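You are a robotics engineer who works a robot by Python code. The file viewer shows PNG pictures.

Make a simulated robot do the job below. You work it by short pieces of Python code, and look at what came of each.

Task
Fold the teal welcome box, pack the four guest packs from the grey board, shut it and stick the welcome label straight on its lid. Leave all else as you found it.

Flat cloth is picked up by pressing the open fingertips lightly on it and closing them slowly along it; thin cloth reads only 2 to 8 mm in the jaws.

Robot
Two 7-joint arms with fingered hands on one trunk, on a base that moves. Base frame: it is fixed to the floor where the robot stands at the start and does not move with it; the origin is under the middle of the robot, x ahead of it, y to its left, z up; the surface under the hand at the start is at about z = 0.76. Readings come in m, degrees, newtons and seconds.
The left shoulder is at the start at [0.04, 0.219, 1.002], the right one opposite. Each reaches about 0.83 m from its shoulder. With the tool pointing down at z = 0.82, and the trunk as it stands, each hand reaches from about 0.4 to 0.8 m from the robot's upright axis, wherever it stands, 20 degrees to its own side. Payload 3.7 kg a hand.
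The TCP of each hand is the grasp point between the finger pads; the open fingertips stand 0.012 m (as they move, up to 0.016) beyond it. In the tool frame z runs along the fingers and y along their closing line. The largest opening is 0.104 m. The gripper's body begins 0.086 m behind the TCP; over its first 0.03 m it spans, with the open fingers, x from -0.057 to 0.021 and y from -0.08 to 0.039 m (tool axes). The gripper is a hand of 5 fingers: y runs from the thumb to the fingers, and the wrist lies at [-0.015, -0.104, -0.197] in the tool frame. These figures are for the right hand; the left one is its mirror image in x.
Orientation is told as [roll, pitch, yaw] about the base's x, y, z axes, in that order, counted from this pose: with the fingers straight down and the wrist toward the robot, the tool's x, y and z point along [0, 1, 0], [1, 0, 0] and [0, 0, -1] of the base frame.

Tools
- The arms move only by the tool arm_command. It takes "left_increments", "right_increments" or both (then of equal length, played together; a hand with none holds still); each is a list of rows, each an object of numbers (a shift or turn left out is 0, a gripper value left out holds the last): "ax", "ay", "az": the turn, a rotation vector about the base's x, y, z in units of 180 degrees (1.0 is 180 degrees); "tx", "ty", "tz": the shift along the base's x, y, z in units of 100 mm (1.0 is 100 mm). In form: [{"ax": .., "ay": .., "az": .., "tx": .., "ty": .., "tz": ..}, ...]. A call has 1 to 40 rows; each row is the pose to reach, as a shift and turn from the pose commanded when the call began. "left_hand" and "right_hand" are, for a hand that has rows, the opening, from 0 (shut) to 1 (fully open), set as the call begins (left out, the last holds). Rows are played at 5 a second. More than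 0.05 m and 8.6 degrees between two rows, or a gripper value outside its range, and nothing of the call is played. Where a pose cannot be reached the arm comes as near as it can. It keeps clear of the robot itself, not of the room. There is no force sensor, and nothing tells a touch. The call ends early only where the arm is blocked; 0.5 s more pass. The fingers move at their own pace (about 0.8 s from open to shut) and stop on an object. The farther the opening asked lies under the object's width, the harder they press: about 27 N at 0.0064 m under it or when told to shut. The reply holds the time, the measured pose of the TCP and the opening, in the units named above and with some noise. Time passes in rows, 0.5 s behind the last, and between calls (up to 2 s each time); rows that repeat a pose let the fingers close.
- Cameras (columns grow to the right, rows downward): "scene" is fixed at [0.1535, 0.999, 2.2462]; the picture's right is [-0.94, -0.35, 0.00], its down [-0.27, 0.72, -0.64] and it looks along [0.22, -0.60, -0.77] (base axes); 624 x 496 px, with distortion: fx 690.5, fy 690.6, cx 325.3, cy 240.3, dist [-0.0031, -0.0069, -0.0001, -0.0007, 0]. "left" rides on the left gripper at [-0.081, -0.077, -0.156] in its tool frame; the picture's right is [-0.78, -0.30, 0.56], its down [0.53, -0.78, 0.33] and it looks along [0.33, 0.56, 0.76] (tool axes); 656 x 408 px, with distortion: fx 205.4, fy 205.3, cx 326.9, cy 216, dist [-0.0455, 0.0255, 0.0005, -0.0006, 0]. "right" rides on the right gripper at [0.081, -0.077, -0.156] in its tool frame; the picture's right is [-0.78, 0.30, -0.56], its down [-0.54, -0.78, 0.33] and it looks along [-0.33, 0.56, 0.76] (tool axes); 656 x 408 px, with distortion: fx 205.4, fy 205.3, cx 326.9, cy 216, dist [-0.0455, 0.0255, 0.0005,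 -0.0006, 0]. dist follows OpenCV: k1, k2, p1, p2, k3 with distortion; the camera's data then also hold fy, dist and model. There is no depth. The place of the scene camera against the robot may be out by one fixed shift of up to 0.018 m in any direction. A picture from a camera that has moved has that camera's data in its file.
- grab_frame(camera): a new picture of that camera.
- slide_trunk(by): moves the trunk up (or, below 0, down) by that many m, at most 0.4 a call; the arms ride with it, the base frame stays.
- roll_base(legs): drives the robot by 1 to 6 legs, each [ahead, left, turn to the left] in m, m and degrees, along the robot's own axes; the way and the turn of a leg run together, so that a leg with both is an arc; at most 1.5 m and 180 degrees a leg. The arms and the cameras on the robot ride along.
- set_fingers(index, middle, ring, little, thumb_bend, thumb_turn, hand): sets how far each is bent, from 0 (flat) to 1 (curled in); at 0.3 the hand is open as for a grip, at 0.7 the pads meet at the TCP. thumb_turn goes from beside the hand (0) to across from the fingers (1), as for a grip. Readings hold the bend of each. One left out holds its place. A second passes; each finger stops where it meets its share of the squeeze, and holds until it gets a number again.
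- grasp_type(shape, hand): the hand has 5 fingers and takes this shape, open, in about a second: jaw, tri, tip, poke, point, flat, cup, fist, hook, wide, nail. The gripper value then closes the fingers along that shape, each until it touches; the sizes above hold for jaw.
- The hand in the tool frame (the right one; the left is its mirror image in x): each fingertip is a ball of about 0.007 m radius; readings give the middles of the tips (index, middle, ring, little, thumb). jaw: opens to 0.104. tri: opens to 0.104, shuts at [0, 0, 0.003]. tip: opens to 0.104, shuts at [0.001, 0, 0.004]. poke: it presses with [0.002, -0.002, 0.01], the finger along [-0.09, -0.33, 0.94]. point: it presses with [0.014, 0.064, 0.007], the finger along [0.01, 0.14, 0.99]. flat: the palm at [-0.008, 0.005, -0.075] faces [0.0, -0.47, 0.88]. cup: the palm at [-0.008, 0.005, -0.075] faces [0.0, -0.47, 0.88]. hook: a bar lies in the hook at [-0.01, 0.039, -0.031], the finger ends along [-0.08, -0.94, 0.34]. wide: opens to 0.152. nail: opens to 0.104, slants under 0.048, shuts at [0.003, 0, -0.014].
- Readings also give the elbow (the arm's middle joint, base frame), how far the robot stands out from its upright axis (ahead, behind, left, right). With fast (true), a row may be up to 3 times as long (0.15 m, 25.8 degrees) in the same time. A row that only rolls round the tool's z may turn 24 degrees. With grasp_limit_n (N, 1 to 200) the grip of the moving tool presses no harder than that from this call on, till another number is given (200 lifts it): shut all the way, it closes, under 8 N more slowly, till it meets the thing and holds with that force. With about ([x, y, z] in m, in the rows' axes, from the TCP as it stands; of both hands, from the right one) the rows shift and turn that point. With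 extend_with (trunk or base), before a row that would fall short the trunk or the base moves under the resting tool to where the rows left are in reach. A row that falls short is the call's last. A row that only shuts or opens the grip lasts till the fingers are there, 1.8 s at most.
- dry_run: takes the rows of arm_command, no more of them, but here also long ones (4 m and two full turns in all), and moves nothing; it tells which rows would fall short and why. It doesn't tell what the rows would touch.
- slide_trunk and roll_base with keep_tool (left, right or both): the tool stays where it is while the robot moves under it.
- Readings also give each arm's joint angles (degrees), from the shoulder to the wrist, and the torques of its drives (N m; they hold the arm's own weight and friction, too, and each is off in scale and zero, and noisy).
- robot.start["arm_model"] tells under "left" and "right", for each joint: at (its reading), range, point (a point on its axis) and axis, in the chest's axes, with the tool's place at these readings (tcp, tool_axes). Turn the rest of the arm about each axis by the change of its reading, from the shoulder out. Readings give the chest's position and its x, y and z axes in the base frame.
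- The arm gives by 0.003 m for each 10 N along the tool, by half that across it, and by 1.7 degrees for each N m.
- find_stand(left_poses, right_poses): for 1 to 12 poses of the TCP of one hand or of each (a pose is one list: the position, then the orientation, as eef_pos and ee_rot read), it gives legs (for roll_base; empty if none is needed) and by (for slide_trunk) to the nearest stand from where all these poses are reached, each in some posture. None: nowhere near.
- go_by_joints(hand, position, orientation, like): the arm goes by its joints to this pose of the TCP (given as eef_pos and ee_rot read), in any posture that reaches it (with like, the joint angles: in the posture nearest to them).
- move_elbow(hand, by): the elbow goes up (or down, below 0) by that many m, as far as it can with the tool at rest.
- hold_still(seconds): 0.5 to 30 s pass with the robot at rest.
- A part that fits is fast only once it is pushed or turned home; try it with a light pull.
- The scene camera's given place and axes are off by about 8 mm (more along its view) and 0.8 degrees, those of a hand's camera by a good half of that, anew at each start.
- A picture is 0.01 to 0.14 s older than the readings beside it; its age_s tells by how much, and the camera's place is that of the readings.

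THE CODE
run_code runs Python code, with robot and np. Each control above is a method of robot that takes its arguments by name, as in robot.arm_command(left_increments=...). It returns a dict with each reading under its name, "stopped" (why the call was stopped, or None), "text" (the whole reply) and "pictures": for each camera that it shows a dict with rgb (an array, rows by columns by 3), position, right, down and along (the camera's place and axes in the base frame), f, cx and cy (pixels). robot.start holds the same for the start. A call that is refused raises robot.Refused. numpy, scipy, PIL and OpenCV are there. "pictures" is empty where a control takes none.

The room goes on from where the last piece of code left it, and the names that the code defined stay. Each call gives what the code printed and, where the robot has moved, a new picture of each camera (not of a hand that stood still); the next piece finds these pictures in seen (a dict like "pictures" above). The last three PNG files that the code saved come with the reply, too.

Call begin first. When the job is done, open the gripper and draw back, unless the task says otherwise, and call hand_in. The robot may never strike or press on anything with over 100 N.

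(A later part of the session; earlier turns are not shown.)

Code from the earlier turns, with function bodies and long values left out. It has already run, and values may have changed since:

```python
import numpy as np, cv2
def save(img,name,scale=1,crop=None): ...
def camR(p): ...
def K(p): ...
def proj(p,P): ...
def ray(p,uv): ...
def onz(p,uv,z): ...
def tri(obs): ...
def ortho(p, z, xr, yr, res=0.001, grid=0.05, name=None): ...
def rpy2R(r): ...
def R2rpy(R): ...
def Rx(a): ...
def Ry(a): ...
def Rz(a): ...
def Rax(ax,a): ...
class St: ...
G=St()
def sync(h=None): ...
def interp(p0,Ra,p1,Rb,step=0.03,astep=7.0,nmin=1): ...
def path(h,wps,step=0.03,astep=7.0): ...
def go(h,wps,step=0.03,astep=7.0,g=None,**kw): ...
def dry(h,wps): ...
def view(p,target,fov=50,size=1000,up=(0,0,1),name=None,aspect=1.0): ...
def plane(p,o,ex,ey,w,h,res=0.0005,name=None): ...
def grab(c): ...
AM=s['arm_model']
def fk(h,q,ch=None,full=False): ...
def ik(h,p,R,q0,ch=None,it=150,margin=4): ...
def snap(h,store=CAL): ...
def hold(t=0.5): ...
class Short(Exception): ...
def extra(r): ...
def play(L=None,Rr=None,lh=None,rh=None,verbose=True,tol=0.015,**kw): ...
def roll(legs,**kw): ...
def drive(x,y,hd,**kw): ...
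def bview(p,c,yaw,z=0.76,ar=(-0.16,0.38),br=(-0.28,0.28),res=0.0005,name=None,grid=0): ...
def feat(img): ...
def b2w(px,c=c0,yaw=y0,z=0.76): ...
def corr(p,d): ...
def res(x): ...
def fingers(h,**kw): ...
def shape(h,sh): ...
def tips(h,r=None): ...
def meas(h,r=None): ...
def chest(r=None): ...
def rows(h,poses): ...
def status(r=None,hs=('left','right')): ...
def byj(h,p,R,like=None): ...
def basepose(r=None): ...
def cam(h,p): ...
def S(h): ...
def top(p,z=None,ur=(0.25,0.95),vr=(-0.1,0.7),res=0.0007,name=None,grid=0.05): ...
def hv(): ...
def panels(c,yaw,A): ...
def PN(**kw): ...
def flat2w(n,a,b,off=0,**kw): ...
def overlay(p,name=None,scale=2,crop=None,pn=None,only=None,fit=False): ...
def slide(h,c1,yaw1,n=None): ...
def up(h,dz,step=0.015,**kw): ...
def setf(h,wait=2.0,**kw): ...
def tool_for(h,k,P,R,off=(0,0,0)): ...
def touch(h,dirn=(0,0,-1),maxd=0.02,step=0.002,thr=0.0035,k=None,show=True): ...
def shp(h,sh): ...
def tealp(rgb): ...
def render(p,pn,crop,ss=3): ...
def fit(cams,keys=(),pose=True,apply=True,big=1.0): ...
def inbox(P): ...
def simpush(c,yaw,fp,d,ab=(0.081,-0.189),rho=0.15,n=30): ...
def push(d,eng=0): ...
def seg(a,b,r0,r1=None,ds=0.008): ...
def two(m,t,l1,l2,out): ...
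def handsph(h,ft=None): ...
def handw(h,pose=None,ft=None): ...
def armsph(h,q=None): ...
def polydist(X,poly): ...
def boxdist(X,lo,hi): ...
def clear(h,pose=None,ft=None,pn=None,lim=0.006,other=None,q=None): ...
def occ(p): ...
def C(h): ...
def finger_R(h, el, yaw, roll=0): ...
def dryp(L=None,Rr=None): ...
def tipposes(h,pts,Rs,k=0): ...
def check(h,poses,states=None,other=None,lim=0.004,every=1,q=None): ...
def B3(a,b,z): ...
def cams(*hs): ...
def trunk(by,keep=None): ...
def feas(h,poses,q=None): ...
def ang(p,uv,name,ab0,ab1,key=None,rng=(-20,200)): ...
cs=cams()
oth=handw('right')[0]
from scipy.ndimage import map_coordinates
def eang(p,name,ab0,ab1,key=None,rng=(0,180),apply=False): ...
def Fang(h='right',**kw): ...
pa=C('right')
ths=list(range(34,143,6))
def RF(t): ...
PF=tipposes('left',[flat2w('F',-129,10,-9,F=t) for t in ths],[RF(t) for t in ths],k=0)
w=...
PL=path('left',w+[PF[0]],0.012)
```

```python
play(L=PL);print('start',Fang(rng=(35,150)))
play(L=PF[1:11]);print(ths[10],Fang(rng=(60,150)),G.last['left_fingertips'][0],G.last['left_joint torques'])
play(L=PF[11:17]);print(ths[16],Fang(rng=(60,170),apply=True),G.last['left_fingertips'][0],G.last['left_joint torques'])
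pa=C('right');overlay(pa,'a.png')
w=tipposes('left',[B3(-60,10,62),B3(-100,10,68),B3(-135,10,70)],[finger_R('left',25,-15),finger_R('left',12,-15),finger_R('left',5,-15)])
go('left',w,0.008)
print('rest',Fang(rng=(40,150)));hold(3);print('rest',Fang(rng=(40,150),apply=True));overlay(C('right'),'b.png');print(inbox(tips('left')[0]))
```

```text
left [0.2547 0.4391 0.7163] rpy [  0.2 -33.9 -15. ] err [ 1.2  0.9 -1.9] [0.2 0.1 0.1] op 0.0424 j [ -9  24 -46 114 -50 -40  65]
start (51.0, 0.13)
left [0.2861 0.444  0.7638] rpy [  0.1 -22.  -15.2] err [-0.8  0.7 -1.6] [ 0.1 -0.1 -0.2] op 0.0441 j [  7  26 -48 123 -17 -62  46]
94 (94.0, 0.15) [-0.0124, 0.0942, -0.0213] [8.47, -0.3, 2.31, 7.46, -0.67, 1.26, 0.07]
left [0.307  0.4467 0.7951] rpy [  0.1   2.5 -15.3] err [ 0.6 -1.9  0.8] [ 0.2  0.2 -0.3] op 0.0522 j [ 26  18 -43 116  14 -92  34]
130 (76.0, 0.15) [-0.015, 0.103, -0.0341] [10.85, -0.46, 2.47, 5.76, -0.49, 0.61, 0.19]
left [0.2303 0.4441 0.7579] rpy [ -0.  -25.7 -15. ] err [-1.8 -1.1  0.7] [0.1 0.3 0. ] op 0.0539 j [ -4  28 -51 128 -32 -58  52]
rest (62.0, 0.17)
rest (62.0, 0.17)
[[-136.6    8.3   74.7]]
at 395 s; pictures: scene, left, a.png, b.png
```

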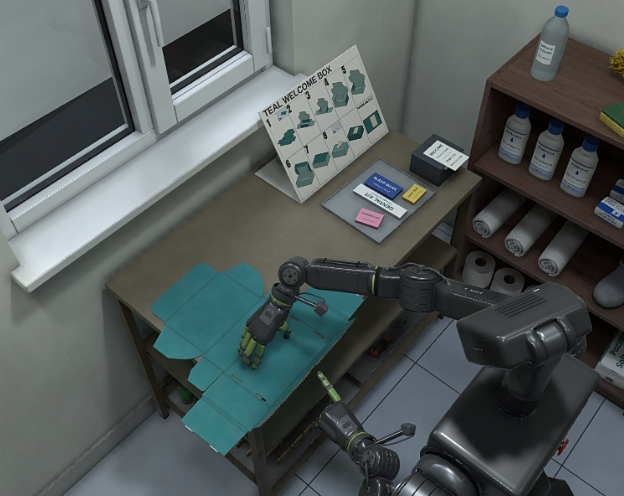

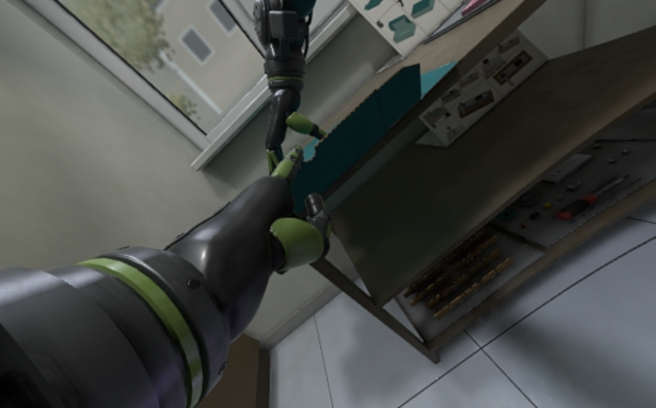

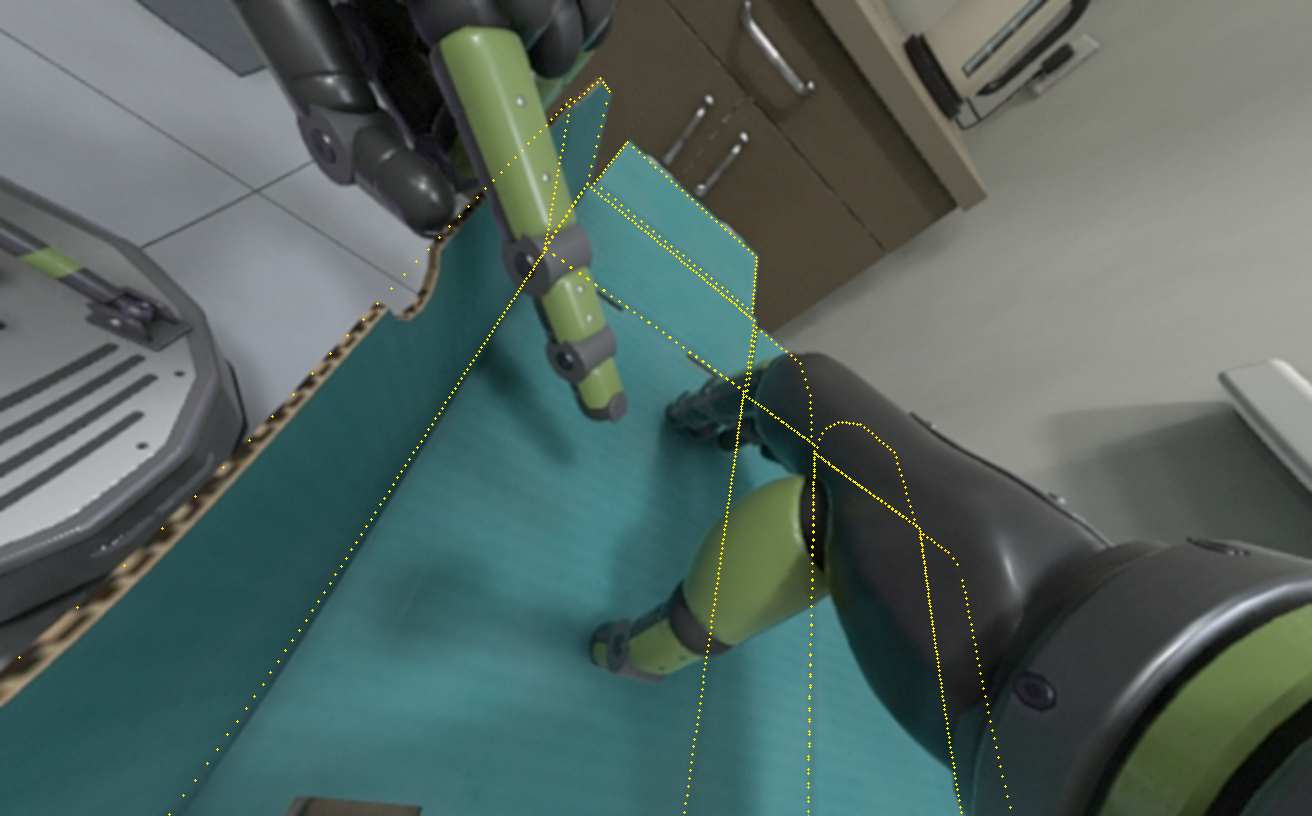

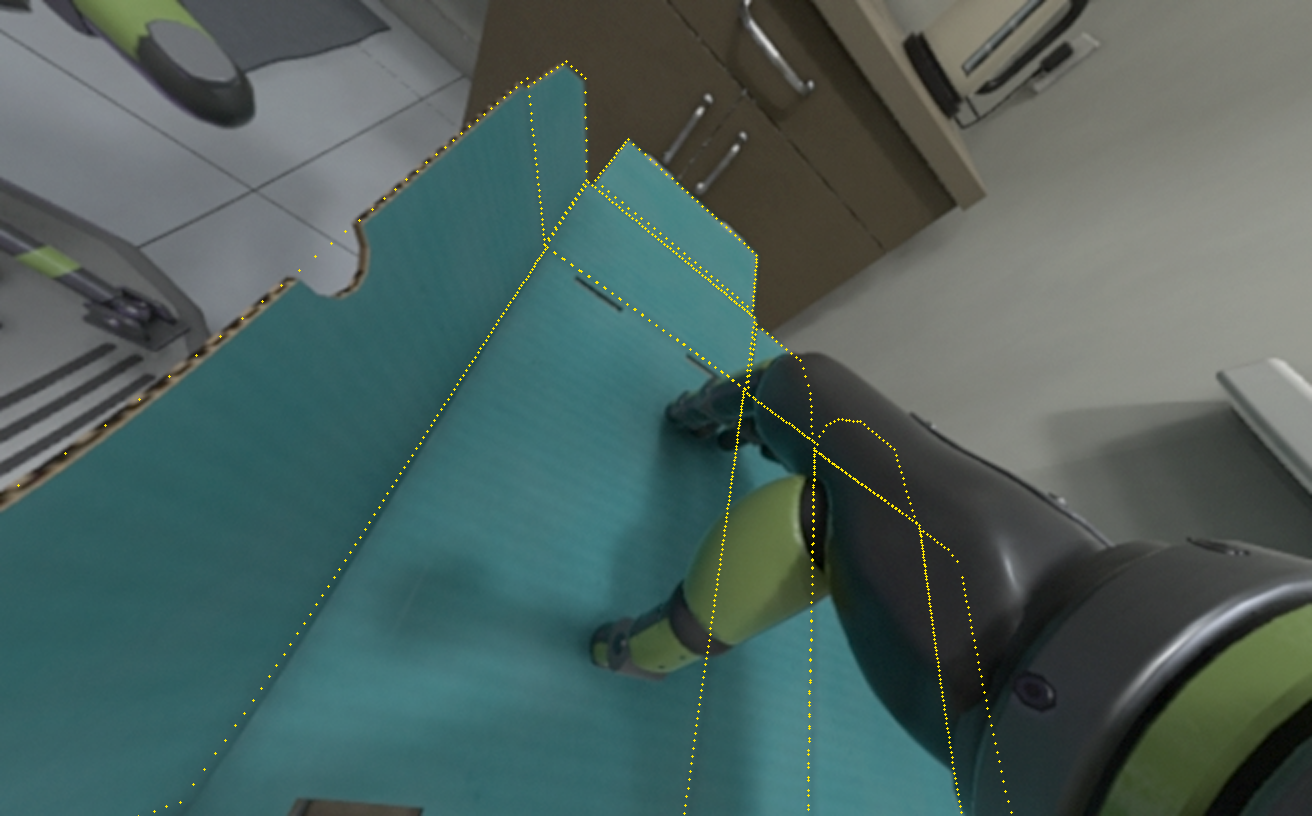

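```python
w=tipposes('left',[B3(-140,30,130),B3(-110,60,170)],[finger_R('left',5,-20),finger_R('left',5,-25)])
print(feas('left',path('left',w)))
go('left',w,0.02)
shp('left','jaw');go('left',[(None,None)],g=0.0);hold(1.5);print(G.last['left_fingertips'],G.last['left_bend'])
ths=list(range(50,156,6))
def RF(t): return rpy2R([0,np.interp(t,[50,90,150],[-65,-50,-35]),-5+G.yaw])
PF=tipposes('left',[flat2w('F',-np.interp(t,[60,90,120],[118,122,130]),45,-9,F=t) for t in ths],[RF(t) for t in ths],k=1)
check('left',PF,[dict(F=max(t,62)) for t in ths],oth,every=2)
print(clear('right',pn=PN(F=155)))
```

```text
1.0530458319923245e-05
left [0.2621 0.5084 0.8523] rpy [ -0.  -25.9 -25.1] err [-0.4 -0.2  0. ] [ 0.   0.1 -0.1] op 0.0539 j [  9  50 -41 141   3 -55  46]
left [0.2616 0.5098 0.8521] rpy [ -0.  -25.9 -25.1] err [-0.9  1.2 -0.2] [ 0.   0.1 -0.1] op 0.0 j [  9  50 -41 140   3 -55  46]
[[-0.0069, 0.0032, 0.0043], [0.0114, 0.0014, 0.0031], [0.0268, 0.0027, -0.0005], [0.043, 0.0404, -0.0118], [0.0009, 0.0015, -0.0004]] [0.7, 0.72, 0.71, 0.45, 0.75, 1.0]
0 {'F': 62}  [  -8    9  -40   98 -112  -41  111] {'F:littletip': -2, 'F:ring': 3, 'F:little': 0}
2 {'F': 62}  [ -11    5  -35  103 -104  -33  100] {'F:middletip': 0, 'F:ring': -7, 'F:middle': -5, 'F:indextip': 0, 'F:ringtip': 0, 'F:thumbtip': 2, 'F:index': -4}
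4 {'F': 74}  [-13  -1 -29 106 -92 -25  84] {'F:middletip': 0, 'F:ring': -4, 'F:middle': -1, 'F:indextip': 0, 'F:ringtip': 0, 'F:thumbtip': 3, 'F:index': -1}
6 {'F': 86}  [-12  -4 -26 109 -72 -24  61] {'F:middletip': 0, 'F:ring': 0, 'F:middle': 1, 'F:indextip': 0, 'F:ringtip': 1, 'F:thumbtip': 3, 'F:index': 1}
8 {'F': 98}  [ -8  -2 -28 110 -59 -30  51] {'F:middletip': 0, 'F:ring': 2, 'F:middle': 2, 'F:indextip': 0, 'F:ringtip': 1, 'F:thumbtip': 4, 'F:index': 2}
10 {'F': 110}  [ -4  -1 -29 110 -50 -36  45] {'F:middletip': 0, 'F:middle': 3, 'F:indextip': 0, 'F:ringtip': 2, 'F:thumbtip': 4, 'F:index': 3}
12 {'F': 122}  [ -1   0 -29 109 -44 -40  41] {'F:middletip': 0, 'F:indextip': 0, 'F:ringtip': 2, 'F:thumbtip': 4}
14 {'F': 134}  [  2   0 -29 108 -39 -43  39] {'F:middletip': 0, 'F:indextip': 0, 'F:ringtip': 3, 'F:thumbtip': 4}
16 {'F': 146}  [  5   0 -29 106 -35 -46  37] {'F:middletip': 0, 'F:indextip': 0, 'F:ringtip': 3, 'F:thumbtip': 4}
17 {'F': 152}  [  6   0 -29 104 -34 -46  37] {'F:middletip': 0, 'F:indextip': 0, 'F:ringtip': 3, 'F:thumbtip': 4, 'OTHER:littletip': 19}
{'base:middletip': 0, 'base:indextip': 2, 'base:ringtip': 4, 'base:thumbtip': -1, 'table:middletip': 3, 'table:indextip': 5, 'table:thumbtip': 2}
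at 409 s; pictures: scene, left
```

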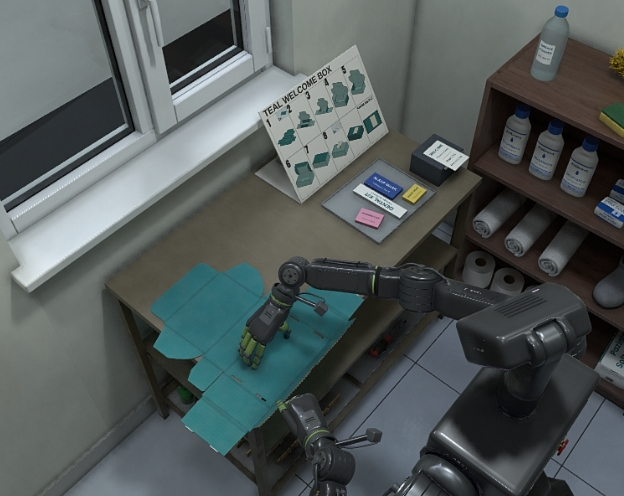

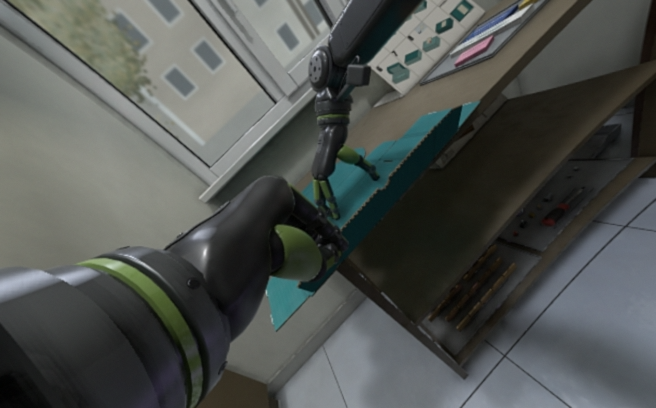

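```python
print(setf('left',little=1))
def RF(t): return rpy2R([0,np.interp(t,[50,90,150],[-55,-50,-38]),-5+G.yaw])
ths=list(range(62,150,6))
PF=tipposes('left',[flat2w('F',-np.interp(t,[60,90,120],[118,122,130]),40,-9,F=t) for t in ths],[RF(t) for t in ths],k=1)
w=tipposes('left',[B3(-150,60,95),B3(-135,40,35)],[rpy2R([0,-45,-15]),RF(62)],k=1)
PL=path('left',w,0.02);check('left',PL,None,oth,every=1,lim=0.008)
assert feas('left',PL+PF)<0.002
play(L=PL);play(L=path('left',[PF[0]],0.008)+PF[1:7]);print(ths[6],Fang(rng=(60,170)))
play(L=PF[7:]);print(ths[-1],Fang(rng=(60,170),apply=True),G.last['left_fingertips'],G.last['left_joint torques'])
overlay(C('right'),'a.png')
play(L=PF[::-1][1:]+PL[-1:])
print('rest',Fang(rng=(40,150)));hold(3);print('rest',Fang(rng=(40,150),apply=True));overlay(C('right'),'b.png');print(inbox(tips('left')[0]))
```

```text
[[-0.0069  0.0032  0.0043]
 [ 0.0114  0.0014  0.0031]
 [ 0.0268  0.0027 -0.0005]
 [ 0.0357 -0.0092 -0.0666]
 [ 0.0009  0.0015 -0.0004]]
0   [  6  44 -42 140  -8 -55  47] {}
1   [  2  38 -42 138 -18 -53  48] {}
2   [ -1  33 -43 136 -29 -51  50] {}
3   [ -4  27 -44 133 -40 -47  53] {}
4   [ -7  22 -43 128 -50 -44  57] {}
5   [-10  17 -42 123 -61 -41  63] {}
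6   [-12  13 -41 117 -73 -39  71] {}
7   [-12   9 -41 111 -85 -40  81] {}
left [0.2976 0.4265 0.8   ] rpy [ -0.2 -53.5  -2.3] err [-0.5 -2.9  1.3] [-0.1  0.   0. ] op 0.0 j [-10  12 -45 111 -83 -44  82]
left [0.3562 0.4314 0.8141] rpy [  0.  -48.2  -2.4] err [-0.9 -0.5  0.2] [0.  0.2 0.1] op 0.0 j [  2  12 -43 110 -60 -47  67]
98 (97.0, 0.31)
left [0.3974 0.4308 0.8073] rpy [ -0.  -38.9  -2.4] err [-3.3 -3.   5. ] [-0.  -0.1  0.1] op 0.0 j [ 13  12 -44 106 -40 -54  57]
146 (142.5, 0.2) [[-0.0064, 0.0016, 0.0032], [0.0114, 0.0014, 0.0031], [0.0268, 0.0027, -0.0005], [0.0357, -0.0092, -0.0666], [0.0013, 0.0007, 0.0003]] [8.92, 0.11, 2.79, 4.09, -0.41, 0.35, 0.03]
left [0.298  0.429  0.7983] rpy [  0.1 -53.4  -2.5] err [-0.  -0.4 -0.4] [0.1 0.1 0.1] op 0.0 j [ -5  16 -50 111 -80 -50  83]
rest (103.5, 0.35)
rest (104.0, 0.35)
[[-134.7   21.7   35.2]]
at 440 s; pictures: scene, left, a.png, b.png
```

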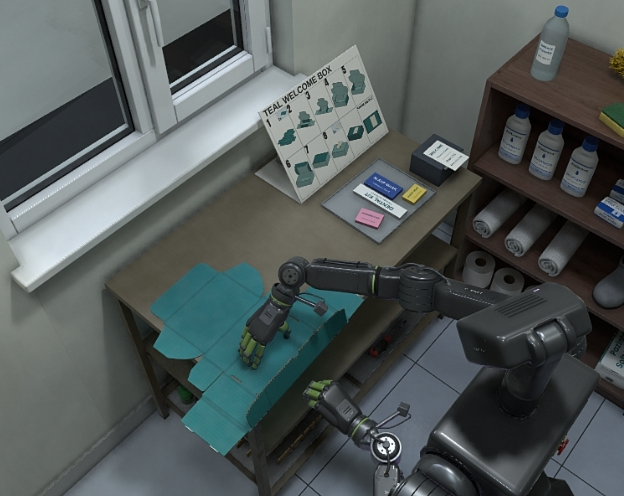

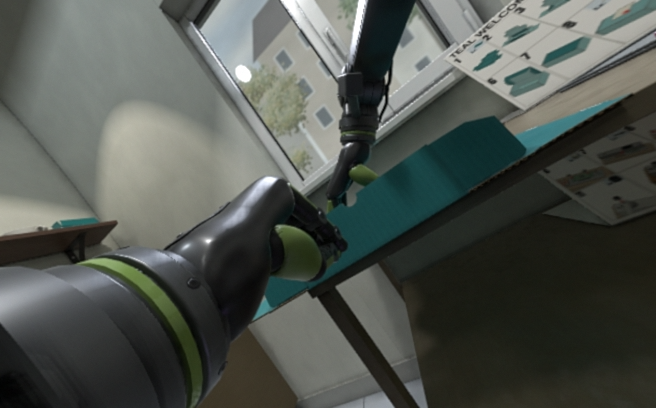

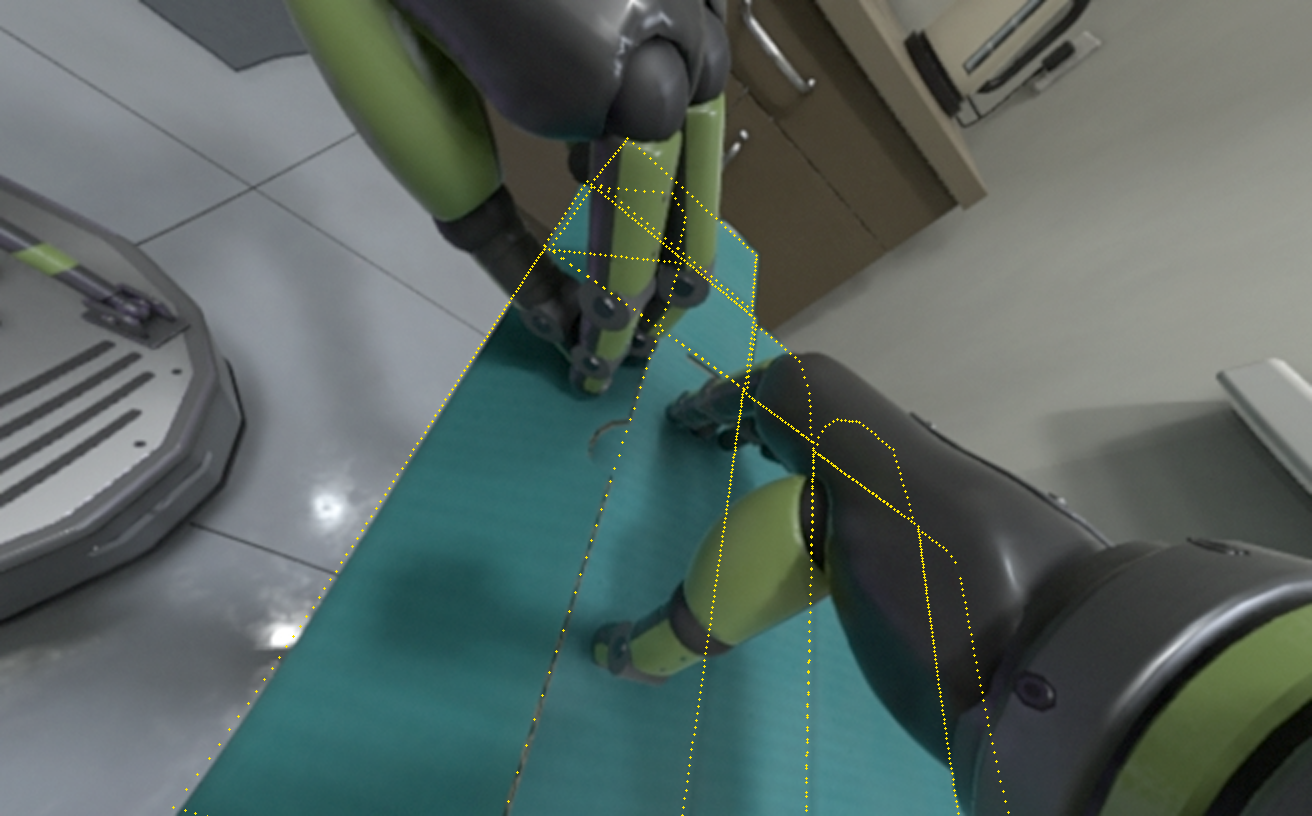

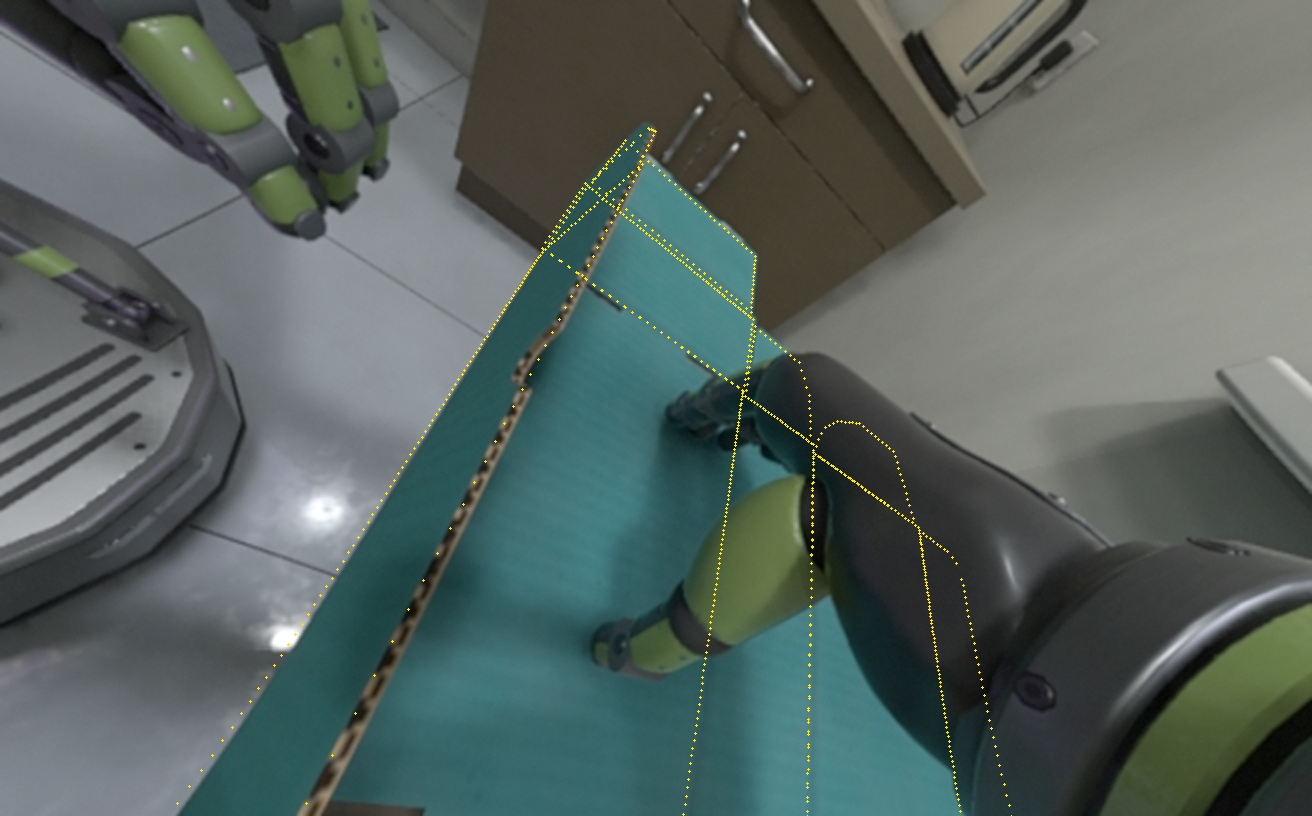

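```python
w=[((0.28,0.60,0.81),rpy2R([0,-50,-20])),((0.30,0.76,0.85),rpy2R([0,-40,-45])),((0.36,0.80,0.90),rpy2R([0,-30,-70]))]
PL=path('left',w);check('left',PL,None,oth,every=3,lim=0.012)
assert feas('left',PL)<0.002
play(L=PL)
up('right',0.15)
print(G.last['left_elbow'],G.last['stands out'])
go('right',[((0.38,0.30,0.95),rpy2R([0,0,70]))])
drive(0.02,0.45,0);print(basepose())
trunk(-0.12,'both')
cs=cams();fit(cs);overlay(cs[0],'a.png',fit=True)
```

```text
0   [ -6  22 -48 115 -76 -46  84] {}
3   [-11  44 -39 122 -71 -35  98] {}
6   [-18  65 -27 120 -89 -25 136] {}
9  IK0.022 [  93   86 -143  114 -104  -35  168] {}
10  IK0.044 [  96   89 -143  113 -106  -30  168] {}
11  IK0.067 [-58 133 -20 106 -87 -75 168] {}
12  IK0.075 [-58 136 -22 105 -89 -75 168] {}
13  IK0.088 [-62 143 -28 102 -89 -84 168] {}
14  IK0.103 [-58 143 -29 100 -94 -80 168] {}
15  IK0.120 [-57 143 -29  97 -98 -79 168] {}
Traceback (most recent call last):
  File "code46", line 4, in <module>
    assert feas('left',PL)<0.002
           ^^^^^^^^^^^^^^^^^^^^^
AssertionError
at 440 s; pictures: none, as the robot has not moved
```

```python
QN=np.array([100,55,-80,95,85,-60,10.])
def ikn(h,p,R,ch=None,qn=None,tries=8,seed=0):
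    qn=QN if qn is None else np.array(qn,float);rs=np.random.RandomState(seed);best=None;rg=np.array(AM[h]['range'])
    for i in range(tries):
        q,e=ik(h,np.array(p,float),R,np.clip(qn+(rs.randn(7)*25 if i else 0),rg[:,0]+5,rg[:,1]-5),ch,it=60,margin=6)
        c=e*1e4+np.linalg.norm((q-qn)*[1,1,1,.3,1,.7,.5])/50
        if best is None or c<best[0]:best=(c,q,e)
    return best[1],best[2]
def jcheck(h,q1,lim=0.02,n=12):
    q0=np.array(G.last[h+'_joint angles']);oh='left' if h=='right' else 'right';oth=np.vstack([handw(oh)[0],armsph(oh)]);bad=False
    for t in np.linspace(0,1,n):
        q=q0+(q1-q0)*t;P,R=fk(h,q);c=clear(h,(P,R),lim=lim,other=oth,q=q)
        if c: print(round(t,2),np.round(P,3),c);bad=True
    return not bad
def jgo(h,p,R,qn=None,lim=0.02):
    q,e=ikn(h,p,R,qn=qn);print('q',np.round(q),round(e,4))
    assert e<0.002 and jcheck(h,q,lim)
    byj(h,p,R,q)
PL=path('left',[((0.27,0.56,0.83),rpy2R([0,-40,-10])),((0.27,0.66,0.90),rpy2R([0,-20,-20]))]);check('left',PL,None,oth,every=3,lim=0.012)
assert feas('left',PL)<0.002
play(L=PL)
jgo('left',(0.33,0.74,0.95),rpy2R([0,-10,-50]))
```

```text
0   [ -7  21 -47 117 -72 -48  78] {}
3   [-10  40 -39 132 -46 -47  71] {}
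6  IK0.003 [ -9  63 -26 140 -13 -44  66] {}
7  IK0.006 [-14  66 -13 140   5 -41  56] {}
8  IK0.003 [-18  74  -4 140  20 -39  52] {}
9   [-33  82  15 139  32 -36  49] {}
left [0.2725 0.658  0.9008] rpy [ -0.2 -19.9 -19.7] err [ 2.5 -2.   0.8] [-0.1  0.2  0.2] op 0.0 j [  1  94 -24 139  19 -31  69]
q [ 81.  83. -81. 101. 118. -52. -42.] 0.0
None []
left [0.3294 0.7398 0.9481] rpy [ -0.1  -9.9 -49.7] err [-0.6 -0.2 -1.9] [0.  0.1 0.3] op 0.0 j [ 68  83 -68 101 116 -53 -41]
at 450 s; pictures: scene, left
```

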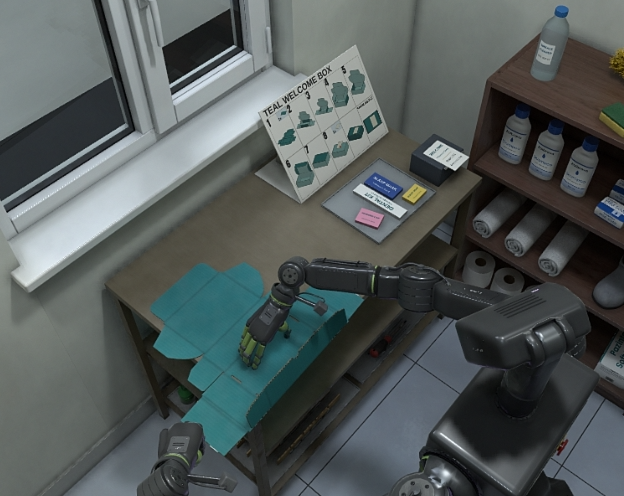

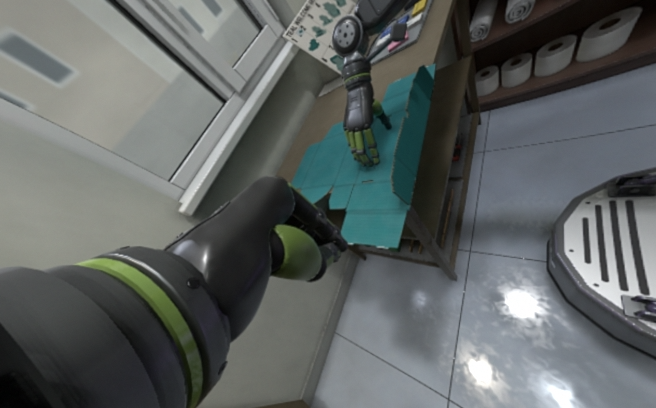

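```python
up('right',0.16)
go('right',[((0.36,0.30,0.95),rpy2R([0,0,70]))])
drive(0.02,0.45,0);print(basepose())
trunk(-0.14,'both')
cs=cams();fit(cs);overlay(cs[0],'a.png',fit=True)
print(setf('left',index=0.03,middle=0.08,ring=0.03,little=0.03,thumb_bend=1,thumb_turn=0.9))
Rh=rpy2R([0,0,85+G.yaw]);Ph=B3(-2,15,11.5)
PR=path('right',[(Ph+[0,0,0.14],Rh),(Ph+[0,0,0.002],Rh,0.015),(Ph+[0,0,-0.010],Rh,0.004)])
check('right',PR,every=4);oth=handw('right',(Ph,Rh))[0]
ths=list(range(-6,96,5))
def RB(t): return finger_R('left',np.interp(t,[0,90],[0,0]),np.interp(t,[0,80],[-60,-90]))
PB=tipposes('left',[flat2w('wL',np.interp(t,[0,30],[228,220]),np.interp(t,[0,12,30,70],[157,157,135,115]),-9,B=t) for t in ths],[RB(t) for t in ths],k=1)
PL=path('left',[(PB[0][0]+[-0.03,0.16,0.12],finger_R('left',10,-60)),(PB[0][0]+[0,0.1,-0.01],PB[0][1]),(PB[0][0]+[0,0,-0.01],None),PB[0]])
q=check('left',PL,None,oth,every=4,lim=0.008)
check('left',PB,[dict(B=max(t,0)) for t in ths],oth,every=2,q=q)
print(clear('right',(Ph,Rh),pn=PN(B=90,lid=15)))
```

```text
right [0.4615 0.4098 0.9223] rpy [ 0.2 -0.2 88. ] err [-0.9  3.2 -0.2] [ 0.2  0.2 -0.1] op 0.1024 j [ 78   8 -64  48  94 -77 -54]
right [0.3591 0.2986 0.9526] rpy [-0.1 -0.2 70. ] err [-0.9 -1.4  2.6] [ 0.2 -0.2 -0. ] op 0.1024 j [ 72  41 -62 100  88 -72 -16]
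None [] [0.1668, 0.4155, -19.8]
[ 0.01697421  0.4474085  -0.1       ]
None [] [0.1692, 0.4181, 0.997] [-0.232, 0.239]
left [0.4766 0.7962 0.9493] rpy [ -0.1  -9.9 -49.8] err [0. 0. 0.] [0. 0. 0.] op 0.0 j [ 82  78 -56  96 114 -75 -29]
right [0.5021 0.3554 0.9525] rpy [ 0.1 -0.1 69.9] err [0. 0. 0.] [0. 0. 0.] op 0.1024 j [ 88  36 -57  93  98 -86 -12]
fit [0.4389 0.406 ] 2.5 {}
[[-0.011   0.094  -0.0215]
 [ 0.0112  0.0946 -0.0099]
 [ 0.0318  0.0952 -0.0195]
 [ 0.0521  0.0751 -0.034 ]
 [-0.0375  0.0412 -0.0486]]
0   [ 86  36 -57  96  99 -85 -13] {}
4   [ 81  32 -59 103  99 -82 -17] {}
8   [ 74  34 -61 106  95 -77 -19] {}
12   [ 68  35 -64 106  90 -72 -22] {}
16   [ 66  35 -65 106  88 -70 -23] {'base:middletip': -8, 'base:middle': 0, 'base:indextip': -5, 'base:ringtip': -3, 'base:thumbtip': -6, 'base:thumb': 1, 'base:index': 3, 'table:middletip': -4, 'table:middle': 4, 'table:indextip': -2, 'table:ringtip': 0, 'table:thumbtip': -3}
17   [ 66  35 -66 106  88 -70 -24] {'base:middletip': -7, 'base:ring': 2, 'base:middle': -3, 'base:indextip': -8, 'base:ringtip': -6, 'base:thumbtip': -9, 'base:thumb': -2, 'base:index': 0, 'table:middletip': -8, 'table:middle': 1, 'table:indextip': -5, 'table:ringtip': -3, 'table:thumbtip': -6, 'table:thumb': 2, 'table:index': 3}
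0   [ 79  76 -57  94 115 -71 -33] {}
4   [ 68  68 -59  79 123 -64 -56] {}
8   [ 58  57 -57  64 131 -60 -76] {}
12   [ 49  46 -55  57 136 -53 -88] {}
16   [ 50  44 -59  68 131 -42 -79] {'wL:indextip': 7, 'wL:ringtip': 8, 'wL:index': 6}
0 {'B': 0}  [ 50  44 -59  68 131 -42 -79] {}
2 {'B': 4}  [ 53  45 -60  69 131 -44 -76] {'wL:middletip': 0, 'wL:ring': 0, 'wL:middle': -3, 'wL:indextip': -6, 'wL:ringtip': -7, 'wL:index': -6}
4 {'B': 14}  [ 57  45 -60  68 131 -50 -76] {'wL:middletip': 0, 'wL:ring': -3, 'wL:middle': -5, 'wL:indextip': -3, 'wL:ringtip': -4, 'wL:index': -2}
6 {'B': 24}  [ 60  45 -60  68 131 -54 -74] {'wL:middletip': 0, 'wL:ring': -5, 'wL:middle': -9, 'wL:indextip': 1, 'wL:ringtip': 0, 'wL:index': 2}
8 {'B': 34}  [ 63  45 -61  69 131 -57 -73] {'wL:middletip': 0, 'wL:ring': -4, 'wL:middle': -9, 'wL:indextip': 3, 'wL:ringtip': 4}
10 {'B': 44}  [ 65  45 -61  69 132 -61 -73] {'wL:ring': -2, 'wL:middletip': 0, 'wL:middle': -9}
12 {'B': 54}  [ 66  45 -60  71 133 -65 -72] {'wL:ring': 2, 'wL:middletip': 0, 'wL:middle': -9}
14 {'B': 64}  [ 67  46 -60  73 133 -68 -72] {'wL:middletip': 0, 'wL:middle': -8}
16 {'B': 74}  [ 68  47 -60  75 134 -70 -71] {'wL:middletip': 0, 'wL:middle': -5, 'wL:index': 4}
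18 {'B': 84}  [ 67  49 -60  80 135 -71 -70] {'wL:middletip': 0, 'wL:middle': -1, 'wL:index': 0}
20 {'B': 94}  [ 66  53 -59  87 136 -68 -68] {'wL:middletip': 0, 'wL:middle': 0, 'wL:indextip': 3, 'wL:index': -2}
{'base:middletip': -1, 'base:indextip': 2, 'base:ringtip': 4, 'base:thumbtip': 1, 'lid:wrist': -13, 'T:wrist': -14, 'wR:wrist': -9, 'table:middletip': 3, 'table:indextip': 5, 'table:thumbtip': 4}
at 467 s; pictures: scene, right, left, a.png
```

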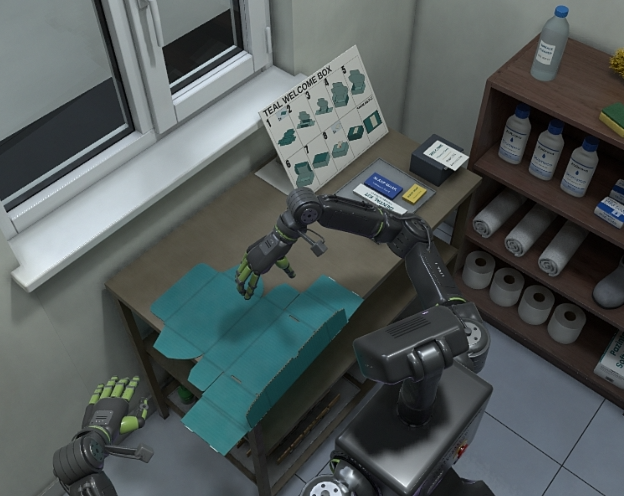

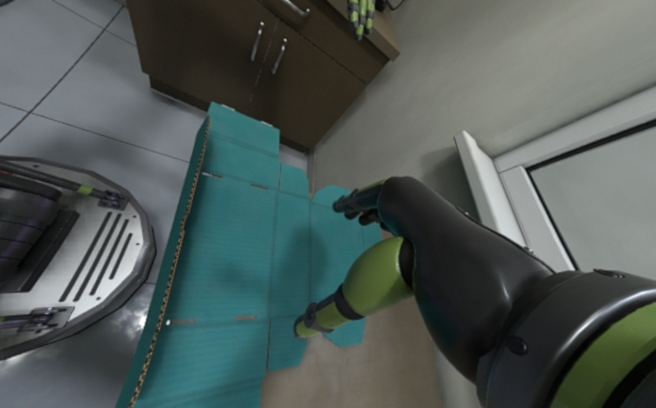

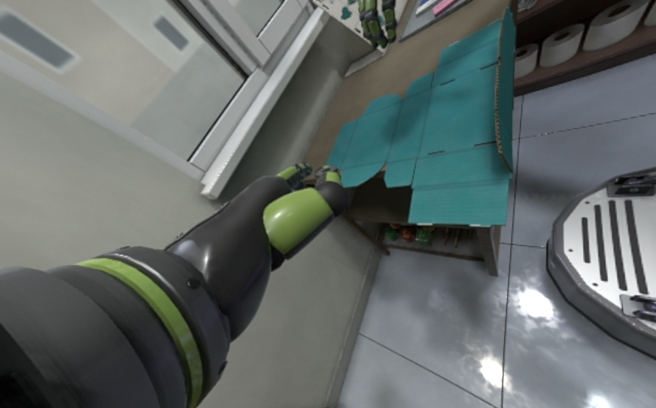

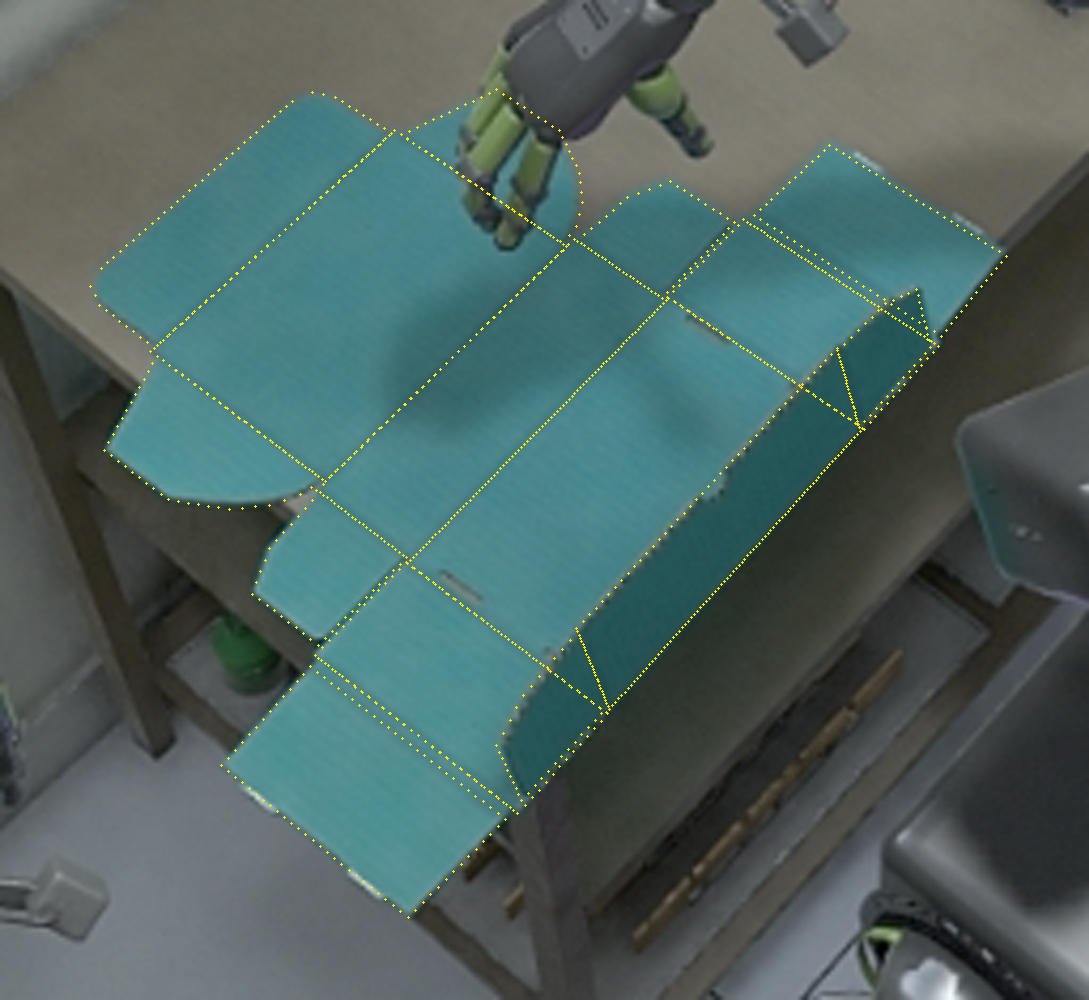

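```python
play(Rr=PR,tol=0.02)
play(L=PL);print(inbox(tips('left')[:3]))
play(L=PB[1:8]);G.A['B']=30
a=overlay(C('scene'),'a.png',fit=True);print(G.last['left_fingertips'][:3])
play(L=PB[8:15]);G.A['B']=66
cs=cams();overlay(cs[0],'b.png',fit=True);overlay(cs[1],'c.png');print(G.last['left_fingertips'][:3]);status()
```

```text
right [0.4361 0.4221 0.7728] rpy [-0.2 -1.3 87.2] err [-0.1  1.3  8.3] [ 1.3 -0.3 -0.3] op 0.1023 j [ 66  35 -65 106  88 -70 -23]
left [0.6086 0.6318 0.679 ] rpy [ -0.  -30.9 -59.9] err [-1.8 -1.  -0.7] [0.1 0.1 0.1] op 0.0497 j [ 51  45 -61  69 132 -41 -79]
[[201.9 151.5 -17.3]
 [224.5 156.1 -26.9]
 [240.8 169.6 -18.4]]
left [0.6024 0.6189 0.768 ] rpy [  0.  -31.2 -70.3] err [-1.2 -0.2  0.2] [-0.2 -0.1  0.6] op 0.0471 j [ 62  45 -62  69 132 -55 -74]
[[-0.0155, 0.0929, -0.0215], [0.0112, 0.0946, -0.0099], [0.0318, 0.0952, -0.0195]]
left [0.5603 0.6043 0.8344] rpy [  0.4 -31.3 -83.9] err [-0.4 -0.2  2.3] [-0.3 -0.4  0.3] op 0.0502 j [ 68  47 -61  73 135 -67 -72]
[[-0.0105, 0.092, -0.0213], [0.0112, 0.0946, -0.0099], [0.0318, 0.0952, -0.0195]]
left [0.5603 0.6043 0.8344] rpy [  0.4 -31.3 -83.9] err [-0.4 -0.2  2.3] [-0.3 -0.4  0.3] op 0.0502 j [ 68  47 -61  73 135 -67 -72]
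right [0.4363 0.4226 0.7733] rpy [-0.7 -1.4 87.6] err [0.  1.8 8.8] [ 1.4 -0.8  0.1] op 0.0946 j [ 66  35 -65 106  88 -70 -23]
at 483 s; pictures: scene, right, left, a.png, b.png, c.png
```

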